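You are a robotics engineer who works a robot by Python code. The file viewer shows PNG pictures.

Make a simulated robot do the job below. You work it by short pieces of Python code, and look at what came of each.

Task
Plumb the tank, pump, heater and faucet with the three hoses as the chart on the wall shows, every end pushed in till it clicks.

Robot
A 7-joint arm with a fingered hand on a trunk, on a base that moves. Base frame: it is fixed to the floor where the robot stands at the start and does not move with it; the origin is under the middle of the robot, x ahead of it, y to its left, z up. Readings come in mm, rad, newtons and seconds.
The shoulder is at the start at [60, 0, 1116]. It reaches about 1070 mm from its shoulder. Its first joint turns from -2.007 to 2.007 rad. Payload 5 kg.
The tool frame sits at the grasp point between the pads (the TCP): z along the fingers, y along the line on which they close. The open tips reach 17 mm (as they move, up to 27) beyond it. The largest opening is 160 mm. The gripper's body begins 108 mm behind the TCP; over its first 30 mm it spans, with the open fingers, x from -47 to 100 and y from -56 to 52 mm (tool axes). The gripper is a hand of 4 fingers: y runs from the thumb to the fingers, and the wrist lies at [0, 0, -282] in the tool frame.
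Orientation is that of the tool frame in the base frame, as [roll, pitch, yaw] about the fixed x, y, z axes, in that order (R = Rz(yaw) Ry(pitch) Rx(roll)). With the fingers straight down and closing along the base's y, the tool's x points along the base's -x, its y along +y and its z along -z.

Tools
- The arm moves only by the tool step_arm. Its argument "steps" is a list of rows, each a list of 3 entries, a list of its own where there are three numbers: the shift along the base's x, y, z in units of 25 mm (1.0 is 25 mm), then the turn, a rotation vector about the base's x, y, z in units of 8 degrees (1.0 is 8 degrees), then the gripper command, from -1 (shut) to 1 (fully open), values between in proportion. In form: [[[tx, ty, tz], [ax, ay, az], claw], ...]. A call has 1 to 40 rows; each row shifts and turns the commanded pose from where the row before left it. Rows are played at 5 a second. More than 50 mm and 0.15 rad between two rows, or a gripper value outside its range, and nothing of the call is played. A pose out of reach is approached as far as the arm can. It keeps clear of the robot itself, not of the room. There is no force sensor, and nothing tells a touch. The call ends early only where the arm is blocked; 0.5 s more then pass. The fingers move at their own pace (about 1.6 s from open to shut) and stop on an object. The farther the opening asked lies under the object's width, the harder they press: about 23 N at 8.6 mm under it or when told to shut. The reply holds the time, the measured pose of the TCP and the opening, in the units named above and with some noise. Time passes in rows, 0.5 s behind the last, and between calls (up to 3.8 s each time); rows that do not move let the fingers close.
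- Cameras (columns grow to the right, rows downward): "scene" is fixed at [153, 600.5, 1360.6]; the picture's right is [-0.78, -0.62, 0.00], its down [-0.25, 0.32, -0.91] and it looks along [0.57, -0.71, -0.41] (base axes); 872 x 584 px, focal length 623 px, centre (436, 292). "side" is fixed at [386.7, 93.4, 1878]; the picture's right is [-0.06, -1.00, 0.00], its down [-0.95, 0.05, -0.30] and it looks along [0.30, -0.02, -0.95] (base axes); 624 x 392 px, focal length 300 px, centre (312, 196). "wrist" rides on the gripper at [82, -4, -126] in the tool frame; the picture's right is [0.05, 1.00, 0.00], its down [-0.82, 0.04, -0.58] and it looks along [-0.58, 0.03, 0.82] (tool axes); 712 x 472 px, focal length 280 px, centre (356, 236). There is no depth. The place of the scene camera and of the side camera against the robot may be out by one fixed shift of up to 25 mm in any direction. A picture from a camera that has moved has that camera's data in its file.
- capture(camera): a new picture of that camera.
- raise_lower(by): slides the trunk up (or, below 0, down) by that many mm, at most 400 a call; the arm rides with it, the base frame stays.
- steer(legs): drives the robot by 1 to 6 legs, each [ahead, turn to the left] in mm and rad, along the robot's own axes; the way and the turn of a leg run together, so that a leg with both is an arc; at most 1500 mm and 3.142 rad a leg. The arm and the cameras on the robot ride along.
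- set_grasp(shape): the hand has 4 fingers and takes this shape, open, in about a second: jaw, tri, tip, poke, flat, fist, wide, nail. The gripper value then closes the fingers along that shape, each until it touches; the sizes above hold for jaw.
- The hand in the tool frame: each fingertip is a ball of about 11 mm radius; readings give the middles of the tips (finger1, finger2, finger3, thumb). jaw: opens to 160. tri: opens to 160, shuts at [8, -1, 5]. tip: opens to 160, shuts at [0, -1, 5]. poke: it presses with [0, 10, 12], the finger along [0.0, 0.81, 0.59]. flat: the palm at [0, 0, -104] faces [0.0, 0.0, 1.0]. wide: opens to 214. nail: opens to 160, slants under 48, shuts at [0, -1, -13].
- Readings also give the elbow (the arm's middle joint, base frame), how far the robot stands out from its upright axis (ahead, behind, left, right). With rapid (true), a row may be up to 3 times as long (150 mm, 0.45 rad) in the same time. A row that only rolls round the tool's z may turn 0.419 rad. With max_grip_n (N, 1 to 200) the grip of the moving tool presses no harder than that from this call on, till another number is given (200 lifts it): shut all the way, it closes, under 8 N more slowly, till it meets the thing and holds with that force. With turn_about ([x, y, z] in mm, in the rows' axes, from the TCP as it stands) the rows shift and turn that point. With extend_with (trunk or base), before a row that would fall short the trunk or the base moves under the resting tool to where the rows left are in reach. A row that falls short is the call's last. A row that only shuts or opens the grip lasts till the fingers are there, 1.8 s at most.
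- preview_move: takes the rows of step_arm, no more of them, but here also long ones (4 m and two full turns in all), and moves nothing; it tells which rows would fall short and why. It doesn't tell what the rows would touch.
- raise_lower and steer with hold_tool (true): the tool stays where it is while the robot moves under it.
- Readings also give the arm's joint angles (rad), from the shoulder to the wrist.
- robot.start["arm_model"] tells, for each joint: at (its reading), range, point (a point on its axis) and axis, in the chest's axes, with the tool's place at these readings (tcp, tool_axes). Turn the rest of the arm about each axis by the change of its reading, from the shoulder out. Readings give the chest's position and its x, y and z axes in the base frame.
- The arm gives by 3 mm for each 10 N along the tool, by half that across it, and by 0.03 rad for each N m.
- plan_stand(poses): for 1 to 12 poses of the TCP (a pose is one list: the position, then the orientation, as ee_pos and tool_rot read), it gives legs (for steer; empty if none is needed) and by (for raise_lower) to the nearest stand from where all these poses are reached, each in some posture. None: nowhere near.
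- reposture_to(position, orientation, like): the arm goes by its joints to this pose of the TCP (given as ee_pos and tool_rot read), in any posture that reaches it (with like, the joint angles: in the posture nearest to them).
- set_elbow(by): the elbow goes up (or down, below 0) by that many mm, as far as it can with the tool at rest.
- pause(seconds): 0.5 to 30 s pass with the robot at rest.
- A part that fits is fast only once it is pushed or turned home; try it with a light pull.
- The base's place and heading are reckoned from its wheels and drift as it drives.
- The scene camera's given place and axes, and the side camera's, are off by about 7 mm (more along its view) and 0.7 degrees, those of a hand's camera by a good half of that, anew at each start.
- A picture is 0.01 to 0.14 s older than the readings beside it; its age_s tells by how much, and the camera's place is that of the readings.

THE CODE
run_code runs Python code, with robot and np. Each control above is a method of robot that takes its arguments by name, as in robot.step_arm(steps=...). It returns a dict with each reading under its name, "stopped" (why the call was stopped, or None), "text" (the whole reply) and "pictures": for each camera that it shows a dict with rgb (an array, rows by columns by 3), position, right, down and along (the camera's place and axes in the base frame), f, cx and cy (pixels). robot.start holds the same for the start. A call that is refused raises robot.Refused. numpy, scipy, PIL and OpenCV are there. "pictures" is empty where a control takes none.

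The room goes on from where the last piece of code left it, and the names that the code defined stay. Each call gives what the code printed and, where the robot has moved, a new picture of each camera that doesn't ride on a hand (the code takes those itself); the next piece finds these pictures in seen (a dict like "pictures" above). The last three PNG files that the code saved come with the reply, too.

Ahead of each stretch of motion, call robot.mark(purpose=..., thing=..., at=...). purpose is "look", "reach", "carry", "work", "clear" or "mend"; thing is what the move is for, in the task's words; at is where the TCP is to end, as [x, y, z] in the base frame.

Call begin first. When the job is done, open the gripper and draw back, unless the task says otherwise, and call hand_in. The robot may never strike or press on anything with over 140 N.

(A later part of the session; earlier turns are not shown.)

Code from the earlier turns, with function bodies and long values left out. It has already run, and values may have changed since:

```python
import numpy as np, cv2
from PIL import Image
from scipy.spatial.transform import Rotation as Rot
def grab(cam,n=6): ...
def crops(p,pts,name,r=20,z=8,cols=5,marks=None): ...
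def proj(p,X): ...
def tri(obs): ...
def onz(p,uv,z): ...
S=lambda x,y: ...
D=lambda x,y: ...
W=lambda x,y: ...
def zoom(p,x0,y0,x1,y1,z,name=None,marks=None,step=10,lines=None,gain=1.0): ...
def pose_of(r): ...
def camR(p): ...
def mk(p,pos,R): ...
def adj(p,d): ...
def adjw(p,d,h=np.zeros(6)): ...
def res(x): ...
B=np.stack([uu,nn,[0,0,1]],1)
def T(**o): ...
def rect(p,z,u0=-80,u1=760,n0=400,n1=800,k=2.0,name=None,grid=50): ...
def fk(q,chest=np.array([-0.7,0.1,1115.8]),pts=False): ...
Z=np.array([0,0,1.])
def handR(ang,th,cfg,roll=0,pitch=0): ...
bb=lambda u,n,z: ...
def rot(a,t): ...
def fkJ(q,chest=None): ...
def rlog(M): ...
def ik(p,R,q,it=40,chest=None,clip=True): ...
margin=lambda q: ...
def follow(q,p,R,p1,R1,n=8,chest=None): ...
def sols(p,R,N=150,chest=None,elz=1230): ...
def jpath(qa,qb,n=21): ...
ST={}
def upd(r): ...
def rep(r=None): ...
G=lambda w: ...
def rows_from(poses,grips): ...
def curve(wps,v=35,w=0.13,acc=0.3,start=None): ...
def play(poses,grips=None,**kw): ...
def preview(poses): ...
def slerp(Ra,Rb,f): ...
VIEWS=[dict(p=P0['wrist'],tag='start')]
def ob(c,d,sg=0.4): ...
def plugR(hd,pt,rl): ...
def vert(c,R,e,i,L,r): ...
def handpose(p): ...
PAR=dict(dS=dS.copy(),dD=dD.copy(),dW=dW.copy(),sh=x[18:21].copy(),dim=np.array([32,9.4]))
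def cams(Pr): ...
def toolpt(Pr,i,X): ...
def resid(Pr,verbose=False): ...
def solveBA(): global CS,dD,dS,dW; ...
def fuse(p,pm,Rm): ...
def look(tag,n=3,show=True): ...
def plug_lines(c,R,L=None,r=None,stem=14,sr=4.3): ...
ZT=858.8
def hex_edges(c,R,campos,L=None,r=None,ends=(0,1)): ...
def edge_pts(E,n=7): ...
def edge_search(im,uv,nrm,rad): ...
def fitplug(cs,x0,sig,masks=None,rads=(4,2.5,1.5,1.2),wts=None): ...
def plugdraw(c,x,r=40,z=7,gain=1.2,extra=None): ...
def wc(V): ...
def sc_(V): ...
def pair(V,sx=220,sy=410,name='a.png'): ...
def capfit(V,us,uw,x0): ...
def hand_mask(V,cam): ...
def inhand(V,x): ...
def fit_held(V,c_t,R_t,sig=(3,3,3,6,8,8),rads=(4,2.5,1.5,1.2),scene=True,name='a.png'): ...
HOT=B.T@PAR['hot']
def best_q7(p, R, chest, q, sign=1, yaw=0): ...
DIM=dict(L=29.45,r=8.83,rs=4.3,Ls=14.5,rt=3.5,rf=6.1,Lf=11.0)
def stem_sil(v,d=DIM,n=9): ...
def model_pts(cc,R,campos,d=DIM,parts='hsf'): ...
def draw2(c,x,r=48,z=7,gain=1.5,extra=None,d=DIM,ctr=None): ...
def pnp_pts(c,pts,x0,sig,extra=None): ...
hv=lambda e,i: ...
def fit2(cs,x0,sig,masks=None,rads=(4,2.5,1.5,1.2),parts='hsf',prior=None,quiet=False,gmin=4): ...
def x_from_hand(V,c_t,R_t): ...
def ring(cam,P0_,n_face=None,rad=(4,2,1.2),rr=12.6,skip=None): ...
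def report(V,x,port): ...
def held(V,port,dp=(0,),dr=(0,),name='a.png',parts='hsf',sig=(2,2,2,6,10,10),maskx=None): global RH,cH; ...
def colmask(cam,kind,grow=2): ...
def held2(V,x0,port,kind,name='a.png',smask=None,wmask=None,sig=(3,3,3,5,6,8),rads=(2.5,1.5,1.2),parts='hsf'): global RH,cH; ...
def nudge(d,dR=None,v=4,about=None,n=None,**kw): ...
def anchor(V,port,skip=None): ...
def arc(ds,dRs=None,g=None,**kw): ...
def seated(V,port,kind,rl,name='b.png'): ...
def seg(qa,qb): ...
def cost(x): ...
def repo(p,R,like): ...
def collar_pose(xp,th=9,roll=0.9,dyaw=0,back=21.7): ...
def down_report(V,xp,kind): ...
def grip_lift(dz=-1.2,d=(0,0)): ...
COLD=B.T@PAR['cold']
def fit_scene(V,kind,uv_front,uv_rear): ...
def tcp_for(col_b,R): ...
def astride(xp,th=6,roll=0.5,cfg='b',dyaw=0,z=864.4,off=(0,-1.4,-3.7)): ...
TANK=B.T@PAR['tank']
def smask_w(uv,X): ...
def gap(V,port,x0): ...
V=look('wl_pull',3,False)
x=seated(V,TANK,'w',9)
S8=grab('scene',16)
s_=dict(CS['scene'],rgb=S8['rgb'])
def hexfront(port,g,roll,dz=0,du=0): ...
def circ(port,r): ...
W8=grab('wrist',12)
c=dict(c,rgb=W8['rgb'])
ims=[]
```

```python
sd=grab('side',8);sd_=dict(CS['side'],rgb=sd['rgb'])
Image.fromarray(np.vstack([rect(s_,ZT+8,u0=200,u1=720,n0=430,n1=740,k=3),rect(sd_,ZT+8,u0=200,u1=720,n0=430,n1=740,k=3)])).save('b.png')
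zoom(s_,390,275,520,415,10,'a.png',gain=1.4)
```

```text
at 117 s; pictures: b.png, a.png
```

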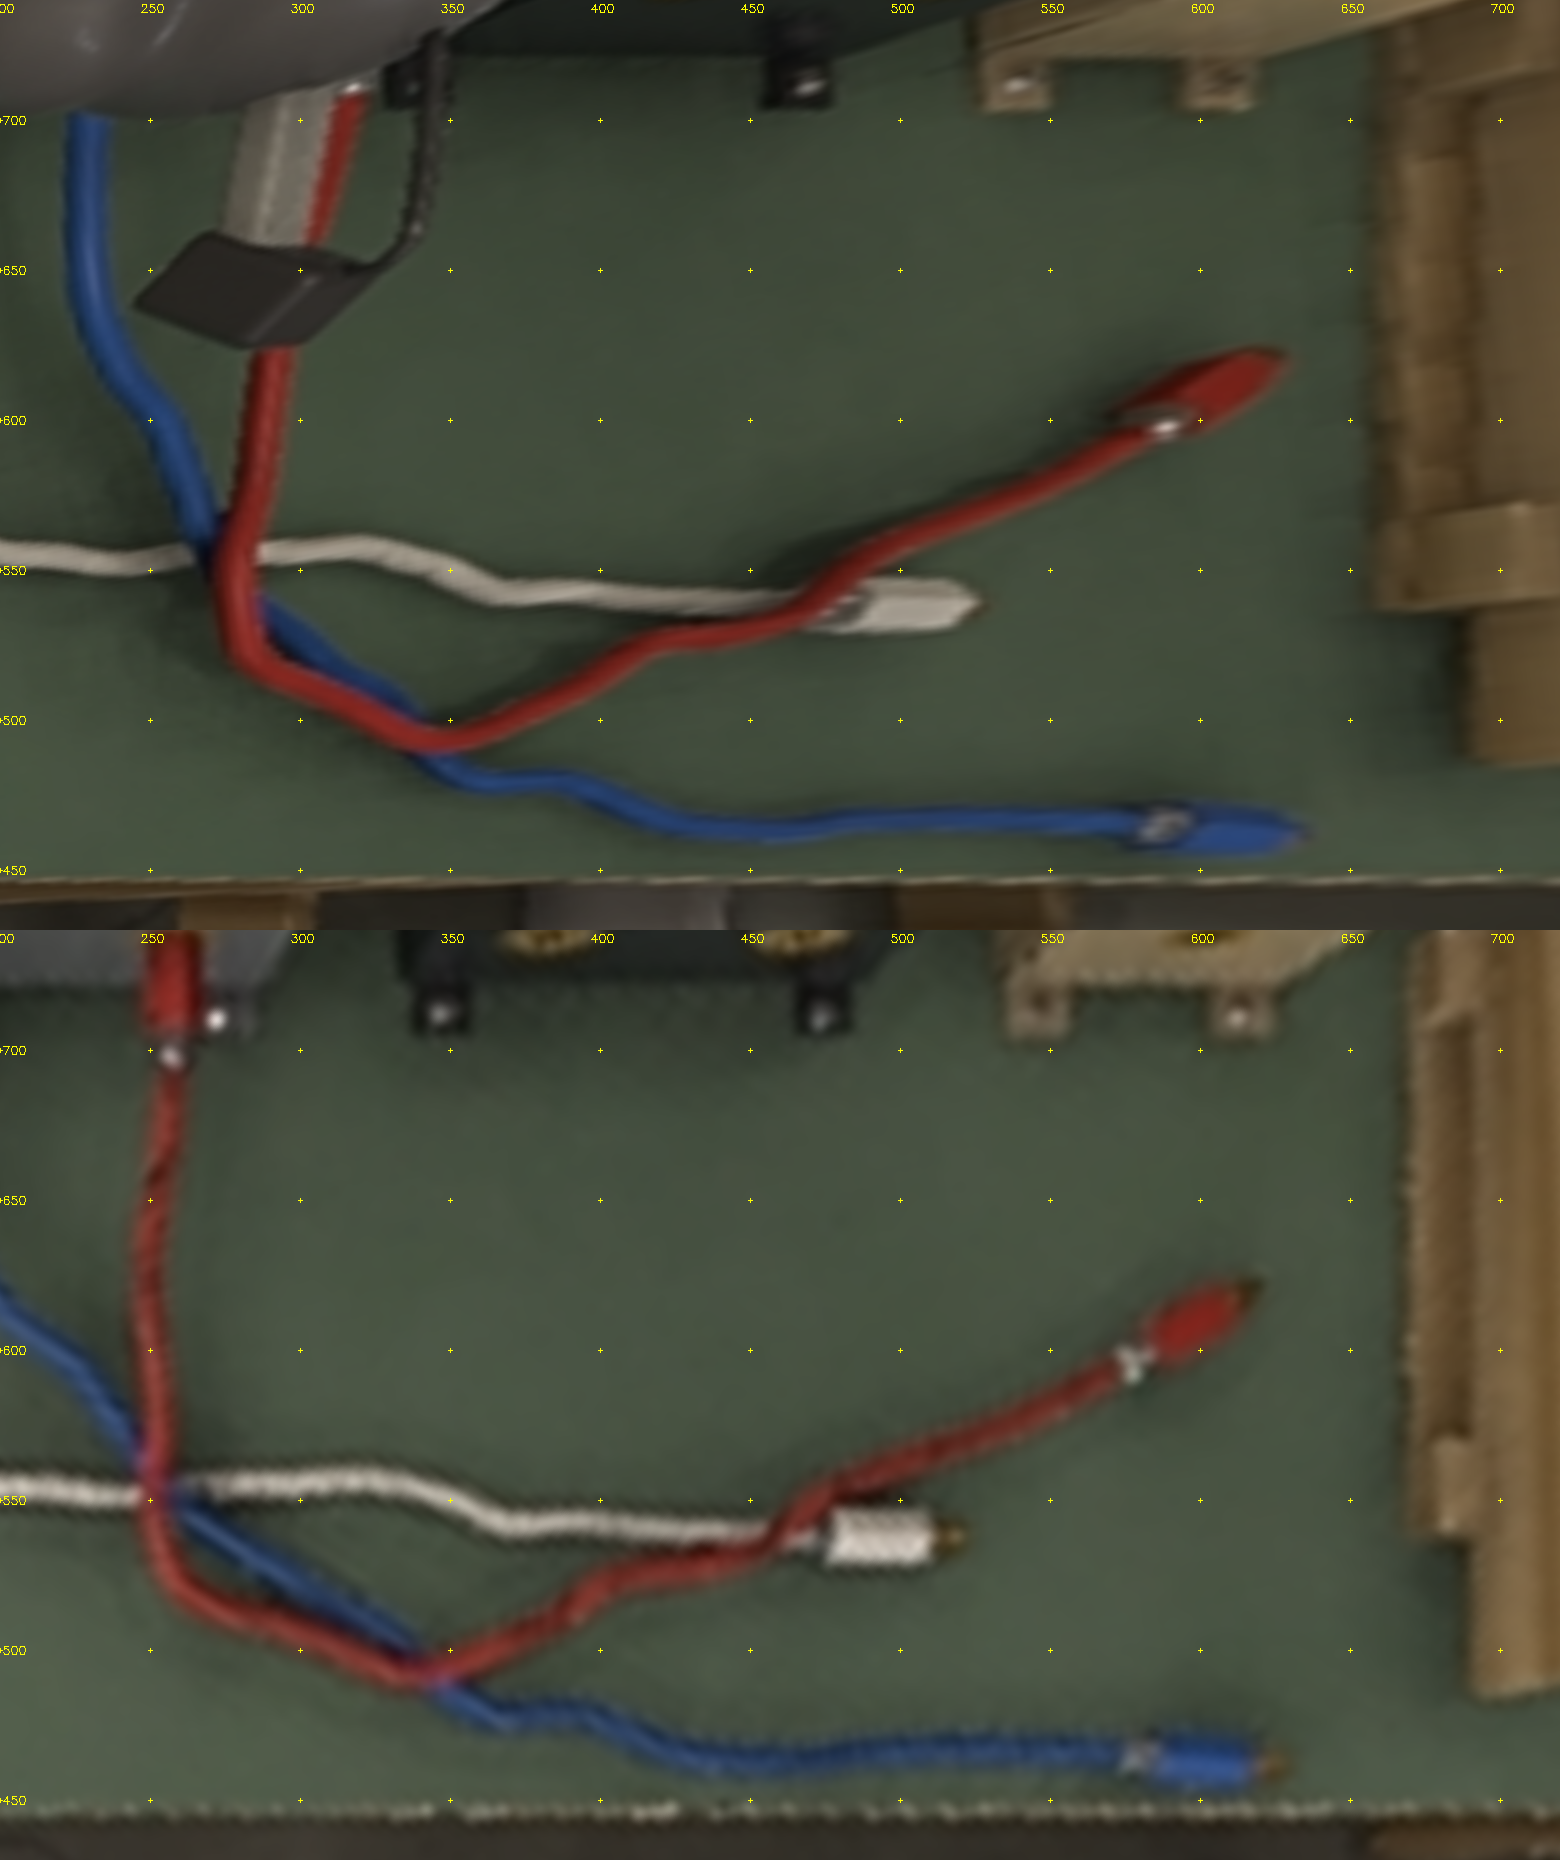

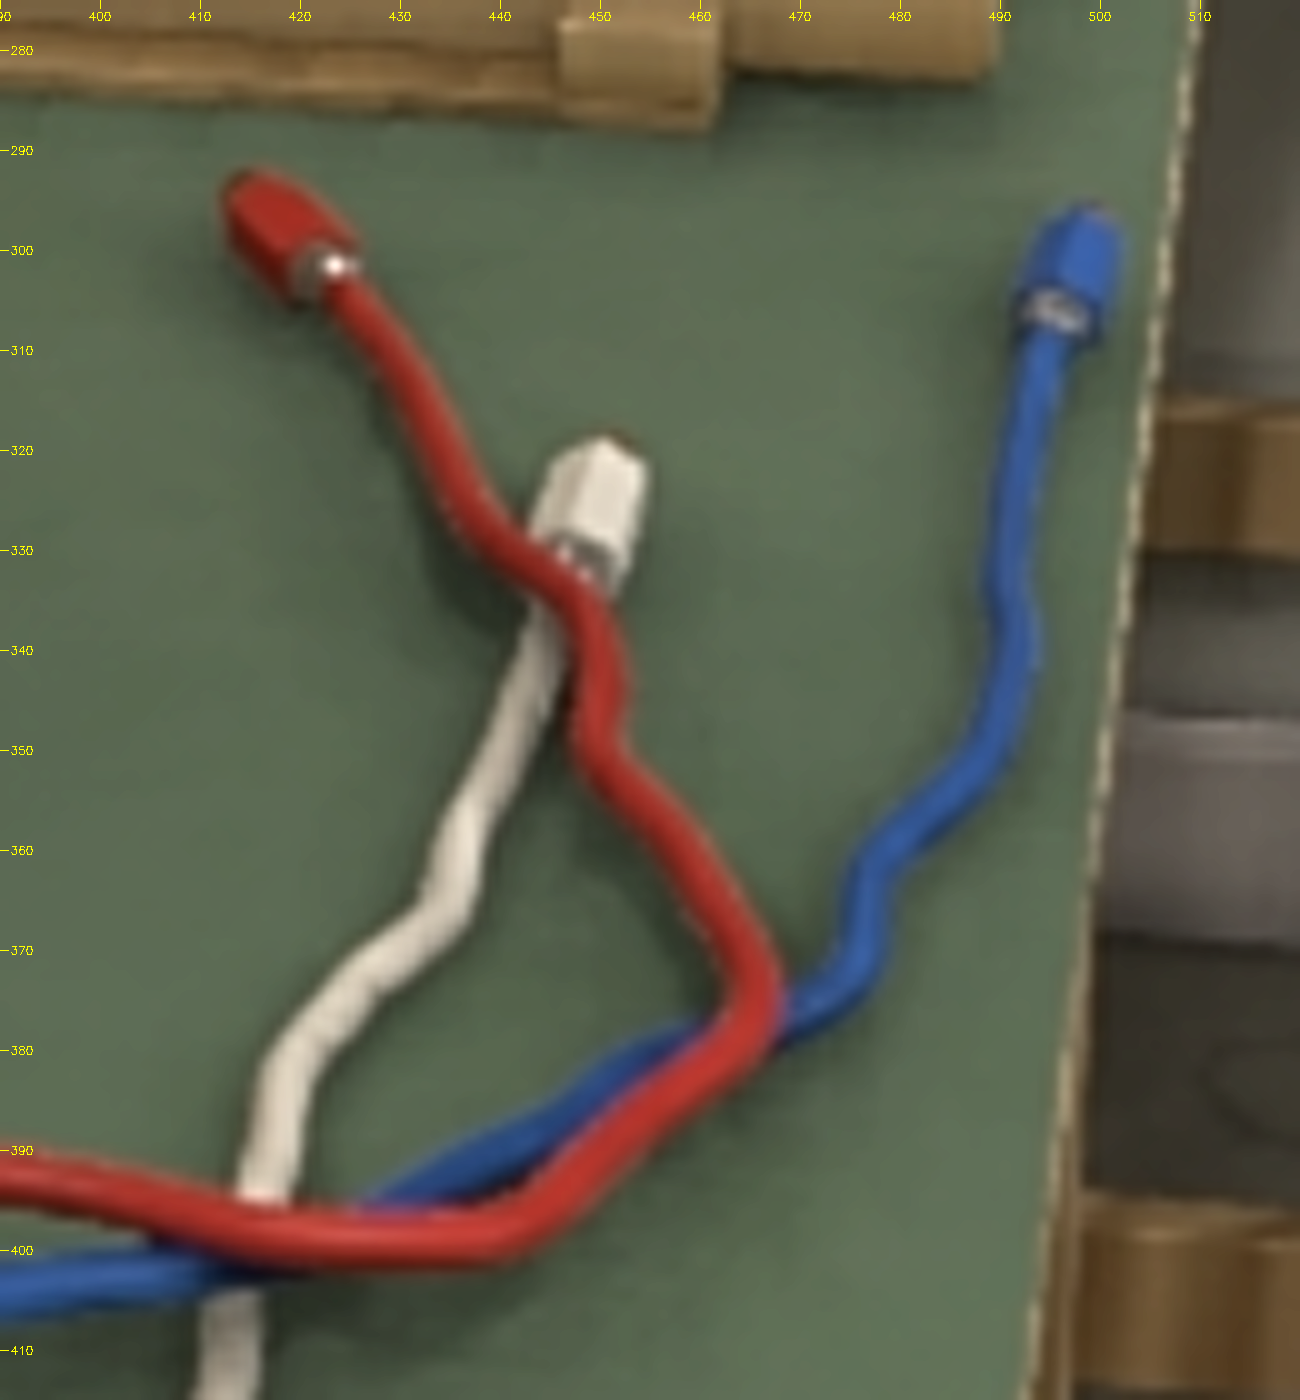

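```python
xr=fit2([s_,sd_],np.r_[597,608,ZT+8.8,32,0,0],[3,3,0.3,5,0.5,15],masks=[colmask(s_,'r'),colmask(sd_,'r')])[0]
xb=fit2([s_,sd_],np.r_[602,462.5,ZT+8.8,-4,0,0],[3,3,0.3,5,0.5,15],masks=[colmask(s_,'b'),colmask(sd_,'b')])[0]
xw=fit2([s_,sd_],np.r_[493,538,ZT+8.8,0,0,0],[3,3,0.3,5,0.5,15],masks=[colmask(s_,'w'),colmask(sd_,'w')])[0]
Image.fromarray(np.vstack([np.hstack([draw2(s_,x_,r=20,z=14) for x_ in (xr,xw,xb)]),np.hstack([draw2(sd_,x_,r=20,z=14) for x_ in (xr,xw,xb)])])).save('a.png')
for k in ('pin','pout','fau'): print(k,B.T@PAR[k])
tR,RR_=astride(xr,dyaw=9)
p0,R0=ST['p'].copy(),ST['R'].copy()
FAU=B.T@PAR['fau']
tests=[(bb(40,660,945),handR(92,10,'b',2)),(bb(300,600,985),handR(70,7,'b',2)),(tR+[0,0,40],RR_),(tR,RR_),(bb(595,535,950),handR(18,22,'b',2)),(bb(585,535,868),handR(33,6,'b',3)),(bb(FAU[0],694,906),handR(95,8,'b',3))]
preview(tests)
```

```text
plug [594.01 606.11 867.64  32.35  -0.04   3.11] sd [0.5  0.26 0.24 0.75 0.45 2.03] rms 0.63 156
plug [596.66 463.88 867.54  -8.63  -0.25   3.68] sd [0.77 0.21 0.27 0.83 0.48 1.94] rms 0.64 147
plug [490.62 537.77 867.55  -1.74  -0.02  -0.63] sd [0.48 0.2  0.26 0.81 0.46 1.83] rms 0.65 173
pin [371.895 722.785 909.806]
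pout [451.797 722.886 909.851]
fau [582.094 722.948 909.857]
would fall short: row 7 (row 7: the arm is stretched; short by 56.0 mm and 0.349 rad; no clear posture reaches the last pose from here; it does with the base 200.0 mm ahead and 0.0 to the left; it does with the tool turned by [-0.087, -0.506, -0.07] rad about the base axes; with extend_with the robot looks for a place from which the rows are in reach)
fingertips at the last pose, as now bent (base frame): [[813.0, -96.0, 903.0], [885.0, -151.0, 918.0], [862.0, -62.0, 911.0], [901.0, -174.0, 918.0]]
at 117 s; pictures: scene, side, a.png
```

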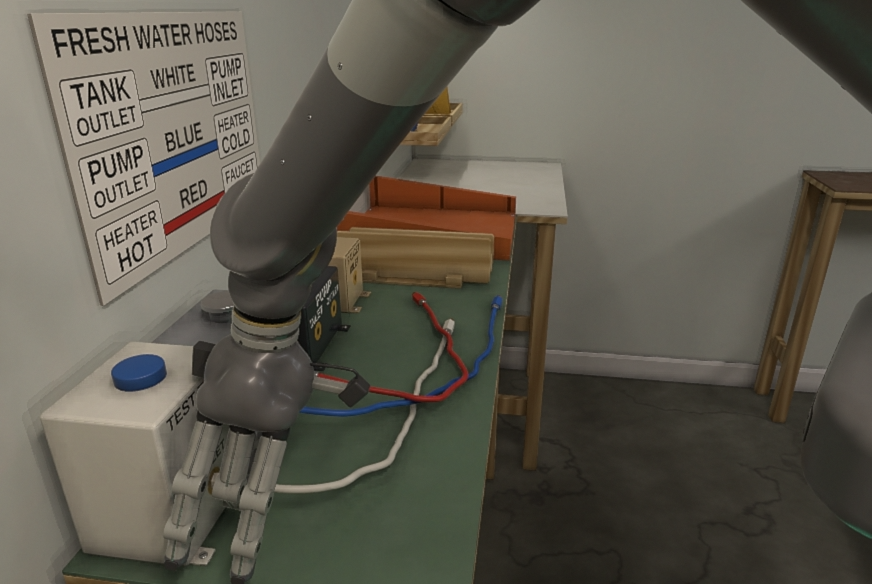

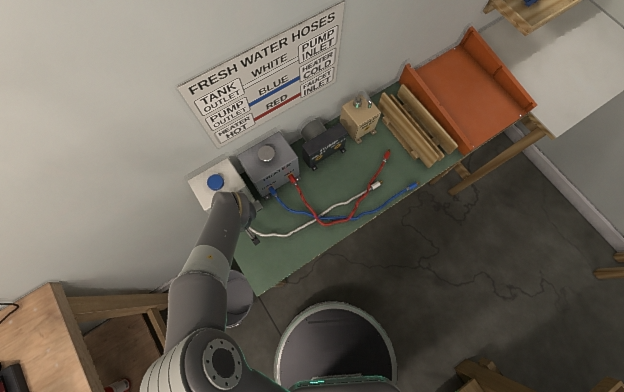

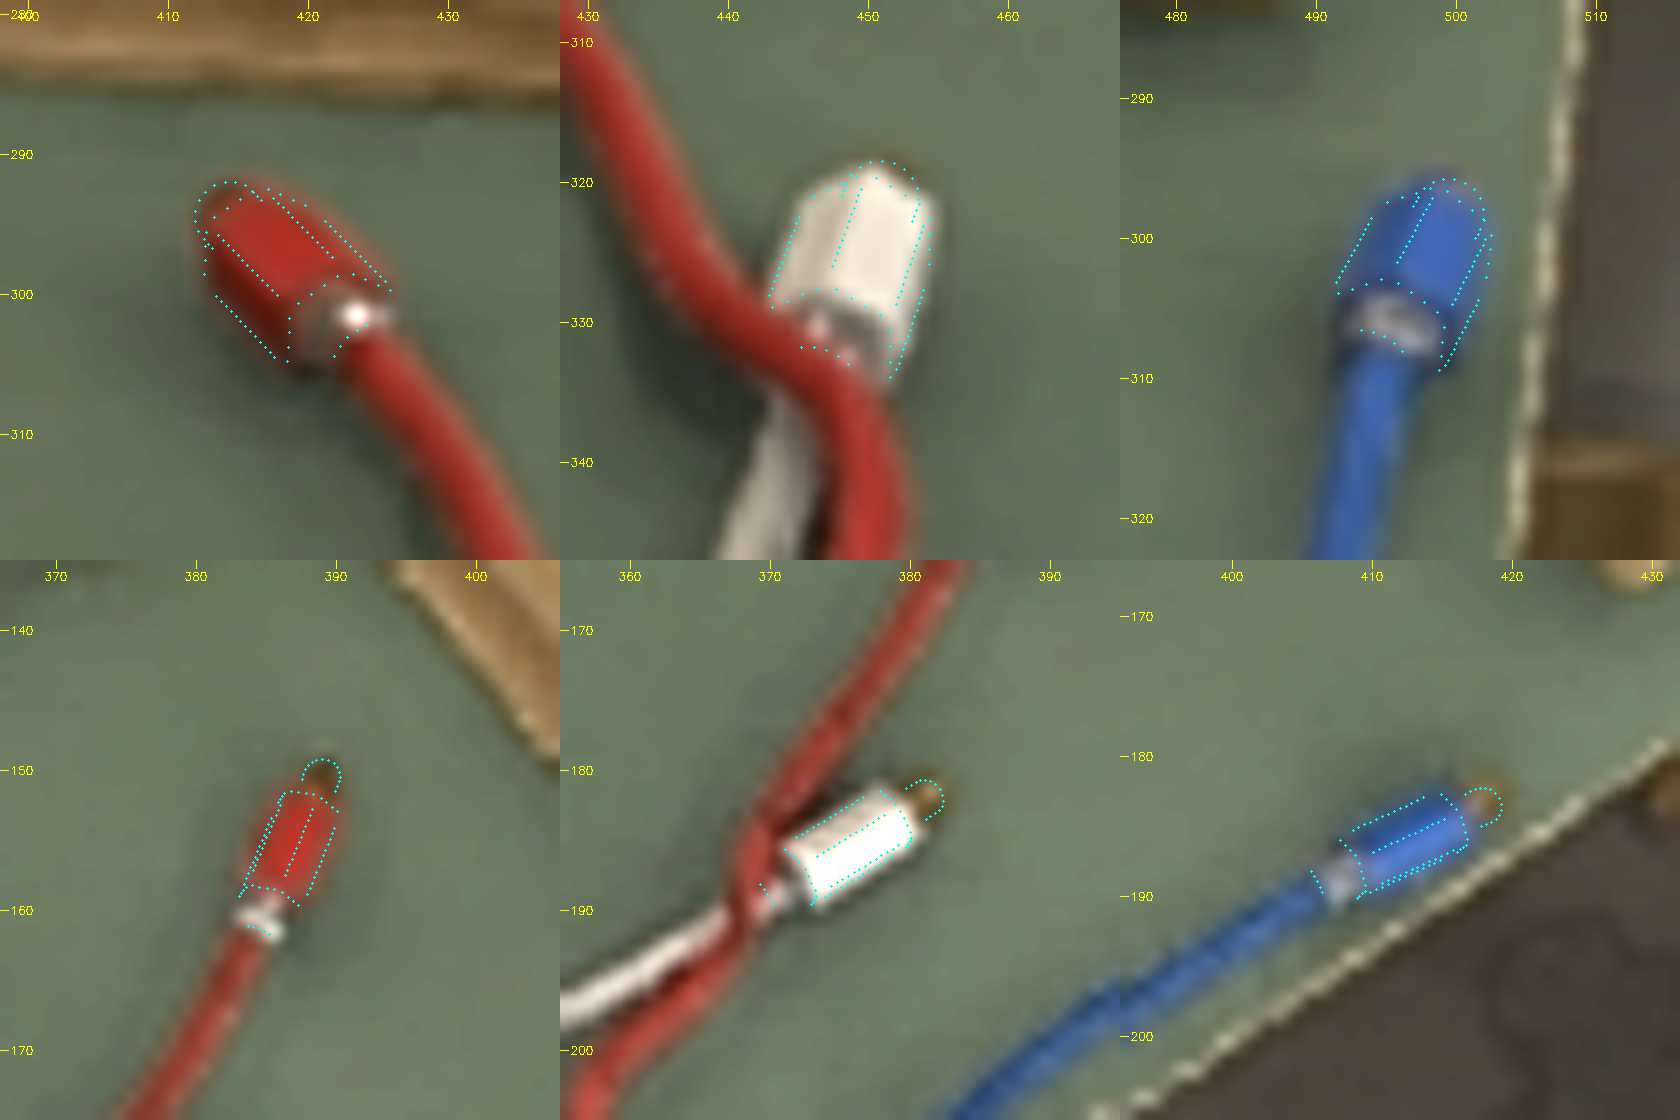

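```python
im=rect(sd_,0,u0=-700,u1=1300,n0=-500,n1=900,k=0.6,grid=100)
im2=rect(sd_,300,u0=-700,u1=1300,n0=-500,n1=900,k=0.6,grid=100)
Image.fromarray(np.clip(np.vstack([im,im2])*1.6,0,255).astype(np.uint8)).save('a.png')
zoom(sd_,180,150,560,392,4,'b.png',gain=1.6,step=20)
```

```text
at 117 s; pictures: a.png, b.png
```

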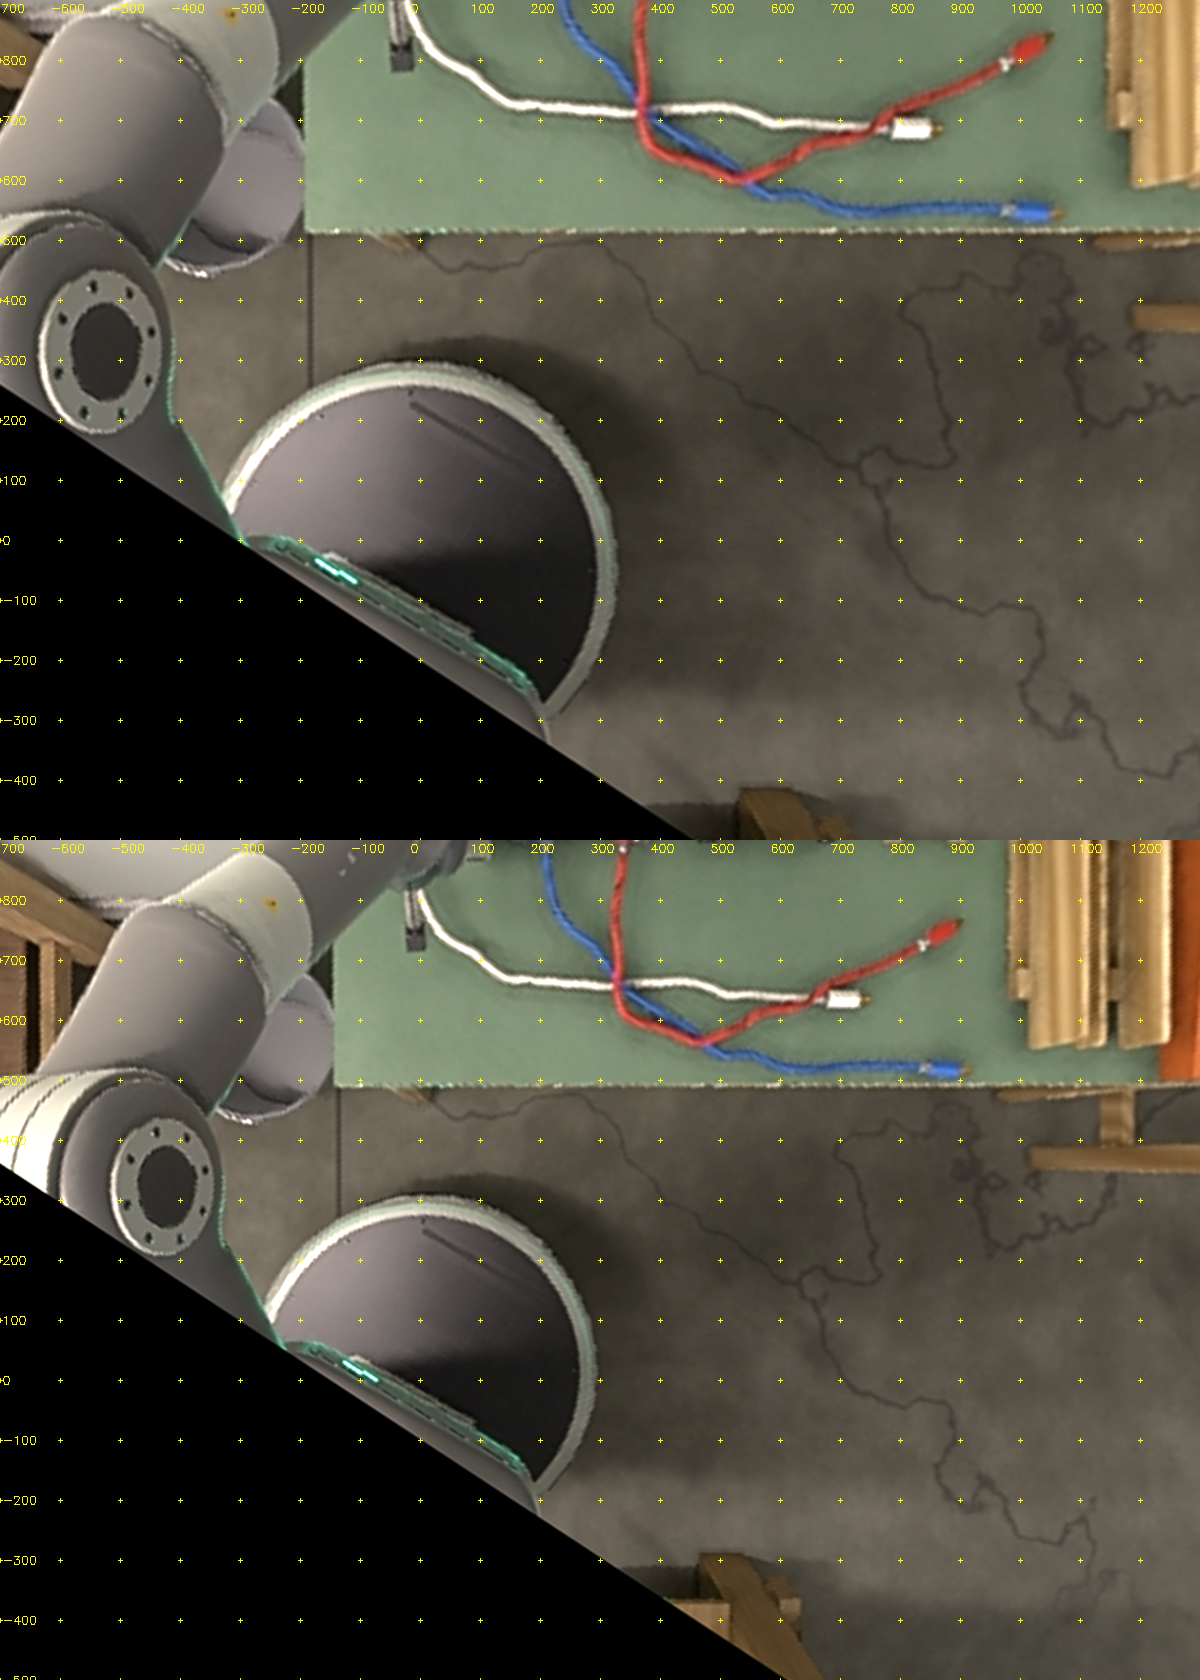

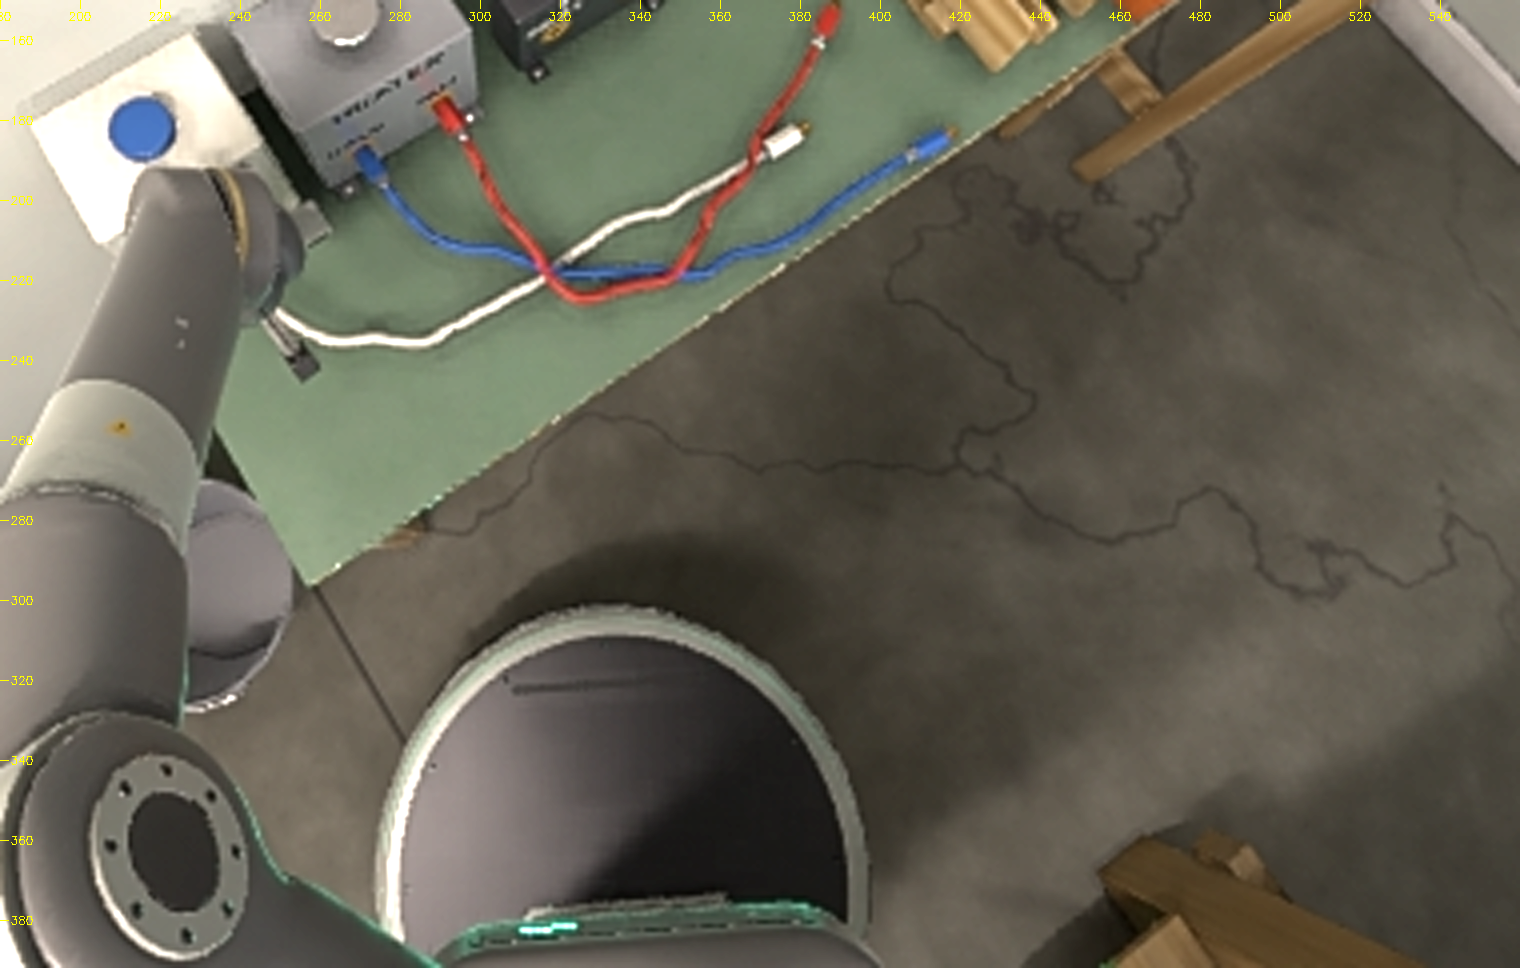

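```python
PIN_=B.T@PAR['pin'];POUT=B.T@PAR['pout']
keys={'RRgrasp':(tR,RR_),'swing':(bb(595,535,950),handR(18,22,'b',2)),'park':(bb(585,535,868),handR(33,6,'b',3)),'WR':astride(xw),'pin':(bb(PIN_[0],694,906),handR(95,8,'b',3)),'fau':(bb(FAU[0],694,906),handR(95,8,'b',3)),'BR':astride(xb),'pout':(bb(POUT[0],694,906),handR(95,8,'b',20))}
def trial(ah,tn):
    if abs(tn)>1e-6: ch=ah*np.sin(tn/2)/(tn/2)
    else: ch=ah
    d=ch*np.array([np.cos(tn/2),np.sin(tn/2),0]);Rz=rot(Z,tn)
    print('leg',ah,tn,'base at bench',(B.T@d).round(0))
    q=ST['q'].copy();p_,R_=Rz.T@(bb(300,580,985)-d),Rz.T@handR(70,7,'b',2)
    q,e=ik(p_,R_,q,chest=np.array([0,0,1231.]))
    for k,(p,R) in keys.items():
        p1,R1=Rz.T@(p-d),Rz.T@R
        for f in np.linspace(0.1,1,10): q,e=ik(p_+(p1-p_)*f,slerp(R_,R1,f),q,chest=np.array([0,0,1231.]))
        p_,R_=p1,R1
        w=p1+R1@[0,0,-282]
        print('  %-8s'%k,q.round(2),'err %.3f'%e,'wrist dist %.0f'%np.linalg.norm(w-[60,0,1231]),'smin %.2f'%np.linalg.svd(fkJ(q,np.array([0,0,1231.]))[2])[1][-1])
for leg in [(0,0),(130,0),(190,-0.7)]: trial(*leg)
print(robot.plan_stand(poses=[list(p)+list(Rot.from_matrix(R).as_euler('xyz')) for p,R in keys.values()])['text'])
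```

```text
leg 0 0 base at bench [0. 0. 0.]
  RRgrasp  [-0.01  1.37 -0.72  0.83 -1.98 -1.23  1.67] err 0.000 wrist dist 746 smin 0.20
  swing    [-0.24  1.1  -0.87  1.42 -1.93 -0.78  1.62] err 0.000 wrist dist 643 smin 0.28
  park     [-0.    1.26 -0.71  1.08 -1.94 -1.13  1.58] err 0.000 wrist dist 709 smin 0.26
  WR       [-0.33  1.19 -0.82  1.43 -1.93 -1.01  2.19] err 0.000 wrist dist 642 smin 0.31
  pin      [-0.26  1.15 -0.54  1.11 -2.07 -1.16  0.89] err 0.000 wrist dist 705 smin 0.26
  fau      [ 0.19  1.41 -0.33  0.43 -2.27 -1.47  1.06] err 0.173 wrist dist 832 smin 0.08
  BR       [-0.    1.16 -0.63  1.29 -2.19 -0.96  2.27] err 0.000 wrist dist 670 smin 0.29
  pout     [ 0.18  1.43 -0.08  0.43 -2.22 -1.71  1.24] err 0.095 wrist dist 805 smin 0.08
leg 130 0 base at bench [ 65. 113.   0.]
  RRgrasp  [-0.16  1.11 -0.72  1.51 -1.93 -0.92  1.2 ] err 0.000 wrist dist 622 smin 0.31
  swing    [-0.29  0.86 -0.84  1.89 -1.79 -0.55  1.15] err 0.000 wrist dist 520 smin 0.22
  park     [-0.09  1.05 -0.72  1.64 -1.87 -0.88  1.14] err 0.000 wrist dist 590 smin 0.31
  WR       [-0.43  1.   -0.81  1.91 -1.85 -0.76  1.8 ] err 0.000 wrist dist 516 smin 0.29
  pin      [-0.4   0.89 -0.56  1.7  -2.05 -0.87  0.55] err 0.000 wrist dist 575 smin 0.32
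  fau      [-0.01  1.15 -0.55  1.1  -2.04 -1.22  0.64] err 0.000 wrist dist 706 smin 0.26
  BR       [-0.17  1.06 -0.83  1.78 -1.84 -0.84  1.77] err 0.000 wrist dist 552 smin 0.31
  pout     [-0.03  1.08 -0.42  1.25 -1.97 -1.39  0.74] err 0.000 wrist dist 678 smin 0.30
leg 190 -0.7 base at bench [143. 120.   0.]
  RRgrasp  [-1.    0.97 -0.61  1.72 -2.06 -0.73  1.27] err 0.000 wrist dist 568 smin 0.30
  swing    [-1.16  0.72 -0.76  2.08 -1.97 -0.35  1.3 ] err 0.000 wrist dist 463 smin 0.17
  park     [-0.91  0.89 -0.59  1.87 -1.99 -0.66  1.18] err 0.000 wrist dist 527 smin 0.27
  WR       [-1.29  0.89 -0.72  2.05 -1.95 -0.61  1.96] err 0.000 wrist dist 473 smin 0.26
  pin      [-1.18  0.8  -0.4   1.78 -2.24 -0.71  0.76] err 0.000 wrist dist 552 smin 0.31
  fau      [-0.82  1.   -0.42  1.36 -2.22 -1.    0.68] err 0.000 wrist dist 655 smin 0.31
  BR       [-1.02  0.91 -0.73  2.   -1.93 -0.64  1.82] err 0.000 wrist dist 487 smin 0.27
  pout     [-0.82  0.95 -0.28  1.46 -2.1  -1.17  0.77] err 0.000 wrist dist 633 smin 0.33
legs: [[0.0, -0.321], [237.2, 0.0], [0.0, 0.321]]
by: 0.0
at 117 s; pictures: scene, side
```

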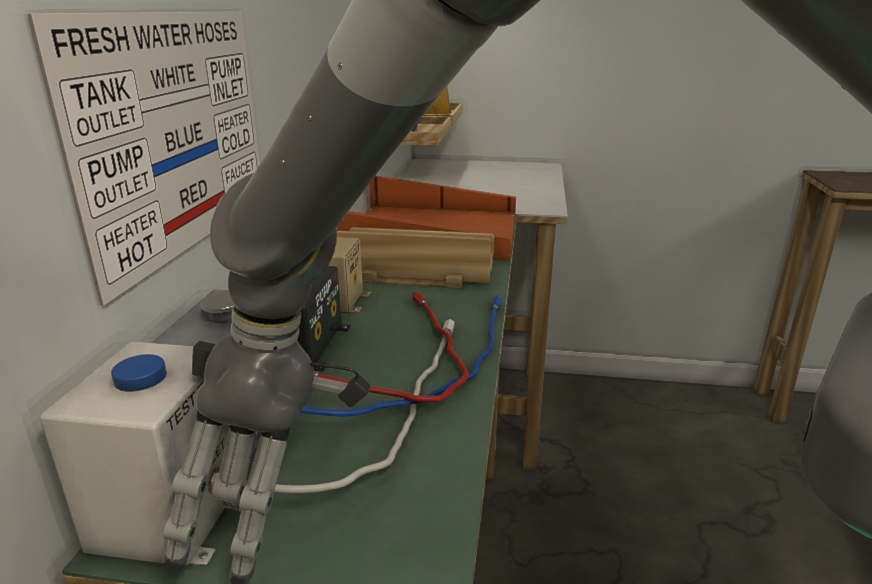

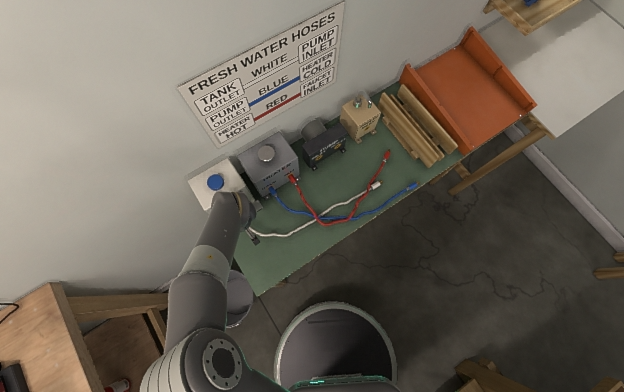

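```python
p0,R0=ST['p'].copy(),ST['R'].copy()
pV=bb(255,492,985);RV=handR(66,7,'b',2)
robot.mark(purpose='clear',thing='white hose end in tank OUTLET',at=list(np.round(pV,1)))
pA=p0+B@[0,0.5,0];pB=pA+B@[0,-1.5,7];pC=pA+B@[0.5,-7,20]
ps=[(pA,R0)]*2+[(pB,R0),(pC,R0)]+curve([(bb(70,620,965),handR(88,9,'b',2)),(pV,RV)],v=40,w=0.14,acc=0.4,start=(pC,R0))
preview(ps);print([(B.T@p).round(0).tolist() for p,R in ps])
play(ps,G(25),max_grip_n=200)
Vb=look('pre_drive',3,False)
xy0=np.array(ST['r']['robot x, y, heading'])
robot.mark(purpose='reach',thing='right ends of the hoses (roll nearer)',at=list(np.round(pV+[130,0,0],1)))
r=robot.steer(legs=[[130,0]]);print(r['text']);upd(r)
xy1=np.array(r['robot x, y, heading'])
Rz=rot(Z,xy1[2]-xy0[2]);ST['p']=np.r_[xy1[:2],0]+Rz@(ST['p']-np.r_[xy0[:2],0]);ST['R']=Rz@ST['R'];rep()
V=look('post_drive',5,True)
```

```text
every row is in reach
fingertips at the last pose, as now bent (base frame): [[514.0, 117.0, 981.0], [551.0, 34.0, 997.0], [573.0, 123.0, 988.0], [553.0, 7.0, 997.0]]
[[34.0, 681.0, 908.0], [34.0, 681.0, 908.0], [34.0, 679.0, 915.0], [35.0, 674.0, 928.0], [40.0, 663.0, 936.0], [53.0, 643.0, 953.0], [73.0, 617.0, 966.0], [98.0, 591.0, 972.0], [125.0, 568.0, 977.0], [154.0, 547.0, 980.0], [184.0, 527.0, 983.0], [216.0, 510.0, 984.0], [242.0, 498.0, 985.0], [255.0, 492.0, 985.0]]
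t 121.1 stopped None bench [253.8 491.8 985.4] meas-cmd [-1.2 -0.2  0.4] rot(deg) [-0.02  0.1   0.15] w 25.2
  q [-0.733, 0.609, -0.843, 2.084, -2.093, -0.787, 0.998] tips [[29.4, 121.5, -12.1], [-0.2, 23.0, -12.4], [-29.9, 124.4, -14.3], [-0.4, -26.4, -13.7]] chest z 1230.9
view 44 fused-cmd [-0.36 -0.42  0.24] [0.04 0.08 0.16]
time_s: 122.2
ee_pos: [685.1, 24.3, 985.5]
tool_rot: [3.11, 0.117, -3.04]
gripper_width: 25.2
shape: nail
fingertips: [[29.4, 121.5, -12.1], [-0.2, 23.0, -12.4], [-29.9, 124.4, -14.3], [-0.4, -26.4, -13.7]]
joint angles: [-0.735, 0.611, -0.845, 2.082, -2.096, -0.789, 1.005]
elbow: [388.4, 140.4, 1534.8]
trunk travel left (down, up): [-840.0, 150.0]
robot x, y, heading: [128.8, 1.5, -0.003]
stands out: [593.0, 302.0, 345.0, 345.0]
chest position: [130.7, 0.7, 1231.4]
chest axes: [[1.0, -0.0005, -0.002], [0.0005, 1.0, -0.0001], [0.002, 0.0001, 1.0]]
t 122.2 stopped None bench [321.4 605.5 985.5] meas-cmd [-0.4  1.7  0.5] rot(deg) [-0.35 -0.07  0.29] w 25.2
  q [-0.735, 0.611, -0.845, 2.082, -2.096, -0.789, 1.005] tips [[29.4, 121.5, -12.1], [-0.2, 23.0, -12.4], [-29.9, 124.4, -14.3], [-0.4, -26.4, -13.7]] chest z 1231.4
view 45 fused-cmd [-0.85  1.19 -0.36] [-0.27  0.    0.32]
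at 122 s; pictures: scene, side, w.png
```

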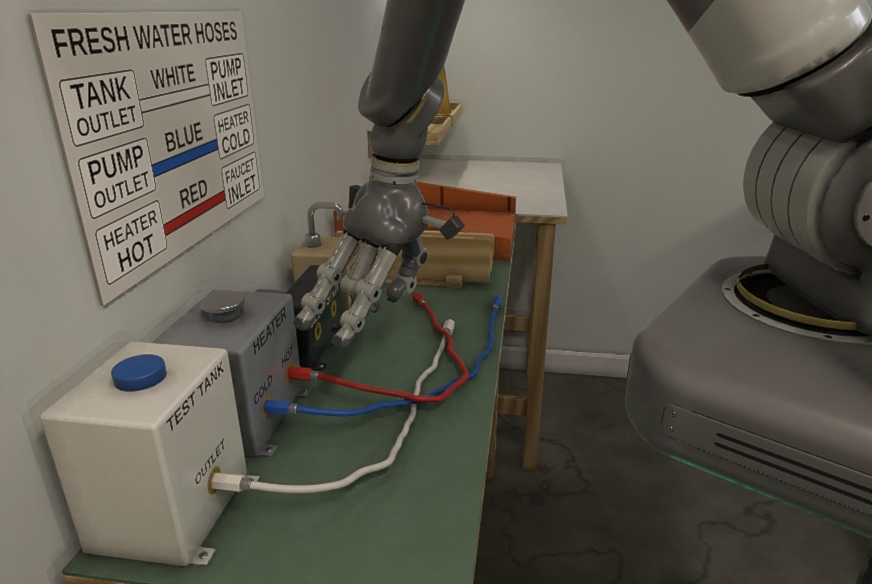

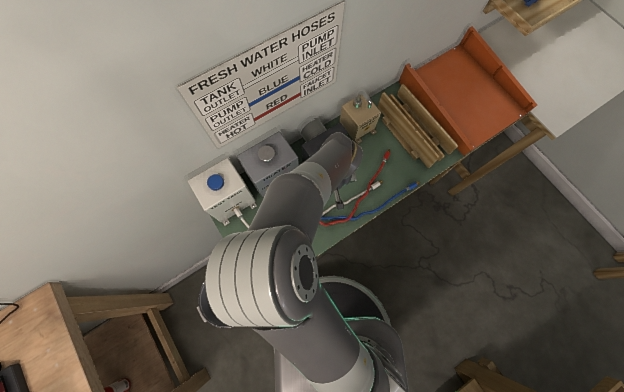

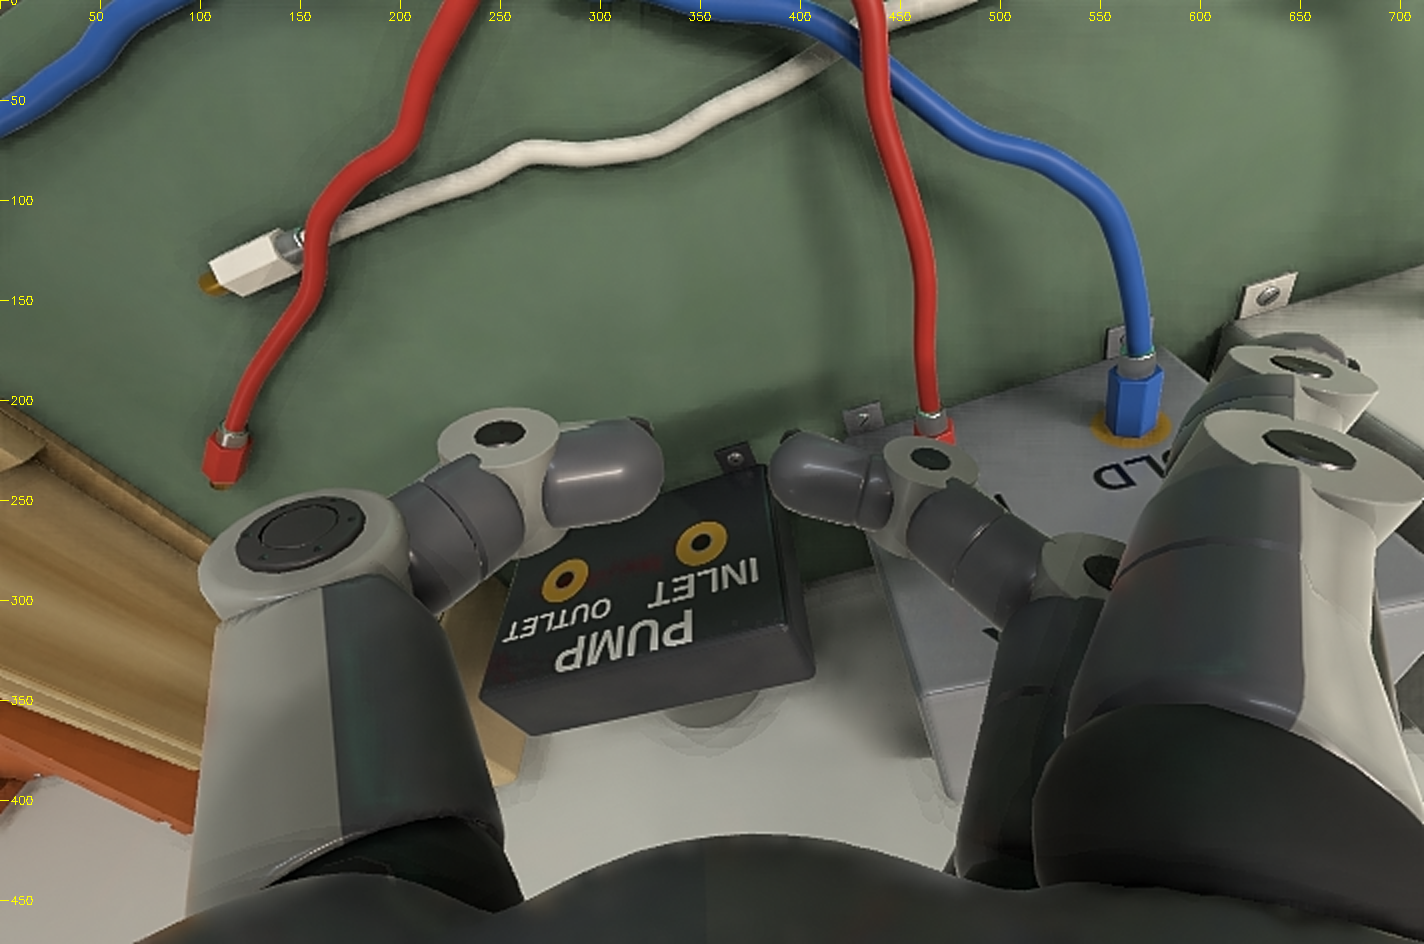

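```python
ST['p']=pV+np.array([130.3,0,0]);ST['R']=RV.copy();rep()
for VV in (Vb,V):
    c=wc(VV);print(VV['tag'])
    for nm,pt in (('pin',PIN_),('pout',POUT),('cold',COLD),('hot',HOT),('fau',FAU)):
        try:
            P,rr,k=ring(c,pt);print('  ',nm,(P-pt).round(2),round(rr,2),k)
        except Exception as e: print(nm,e)
    for nm,x_ in (('RR',xr),('WR',xw),('BR',xb)):
        uv=proj(c,B@x_[:3])
        if 10<uv[0]<700 and 10<uv[1]<460:
            o=fit2([c],x_,[3,3,0.2,3,0.3,6],masks=[hand_mask(VV,c)],quiet=True,rads=(4,2.5,1.5,1.2));print('  ',nm,(o[0]-x_).round(2),round(o[1],2),o[2])
c=wc(V)
Image.fromarray(np.hstack([draw2(c,xr,r=40,z=10),draw2(c,xw,r=40,z=10)])).save('a.png')
zoom(Vb['p'],0,0,712,472,2,'b.png',step=50)
```

```text
t 122.2 stopped None bench [321.4 605.5 985.5] meas-cmd [1.2 0.7 0.5] rot(deg) [-0.35 -0.07  0.06] w 25.2
  q [-0.735, 0.611, -0.845, 2.082, -2.096, -0.789, 1.005] tips [[29.4, 121.5, -12.1], [-0.2, 23.0, -12.4], [-29.9, 124.4, -14.3], [-0.4, -26.4, -13.7]] chest z 1231.4
pre_drive
   pin [-0.67  0.    0.36] 13.91 48
   pout [-0.77  0.    0.38] 13.84 48
   cold [-1.88  0.   -0.76] 15.57 14
   hot [-0.55  0.    0.02] 13.95 41
   fau [ 2.66  0.   -1.79] 14.0 43
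   RR [  2.68   3.78   0.03  13.14  -0.08 -28.23] 1.12 50
   WR [ -0.88   0.05  -0.04   1.08  -0.05 -14.12] 0.76 82
   BR [ 1.71  0.27  0.06  2.19  0.34 -4.31] 0.35 102
post_drive
   pin [ 0.61  0.   -1.36] 14.14 48
   pout [ 1.46  0.   -1.23] 14.05 48
   cold [-1.45  0.   -1.77] 14.18 34
   hot [-3.52  0.   -3.72] 14.43 21
   fau [ 1.94  0.   -1.79] 13.27 47
   RR [ 1.27 -1.75 -0.01  0.57 -0.09 -7.84] 0.39 102
   WR [ 1.57 -2.11  0.09  0.53  0.44 -1.2 ] 0.47 102
at 122 s; pictures: a.png, b.png
```

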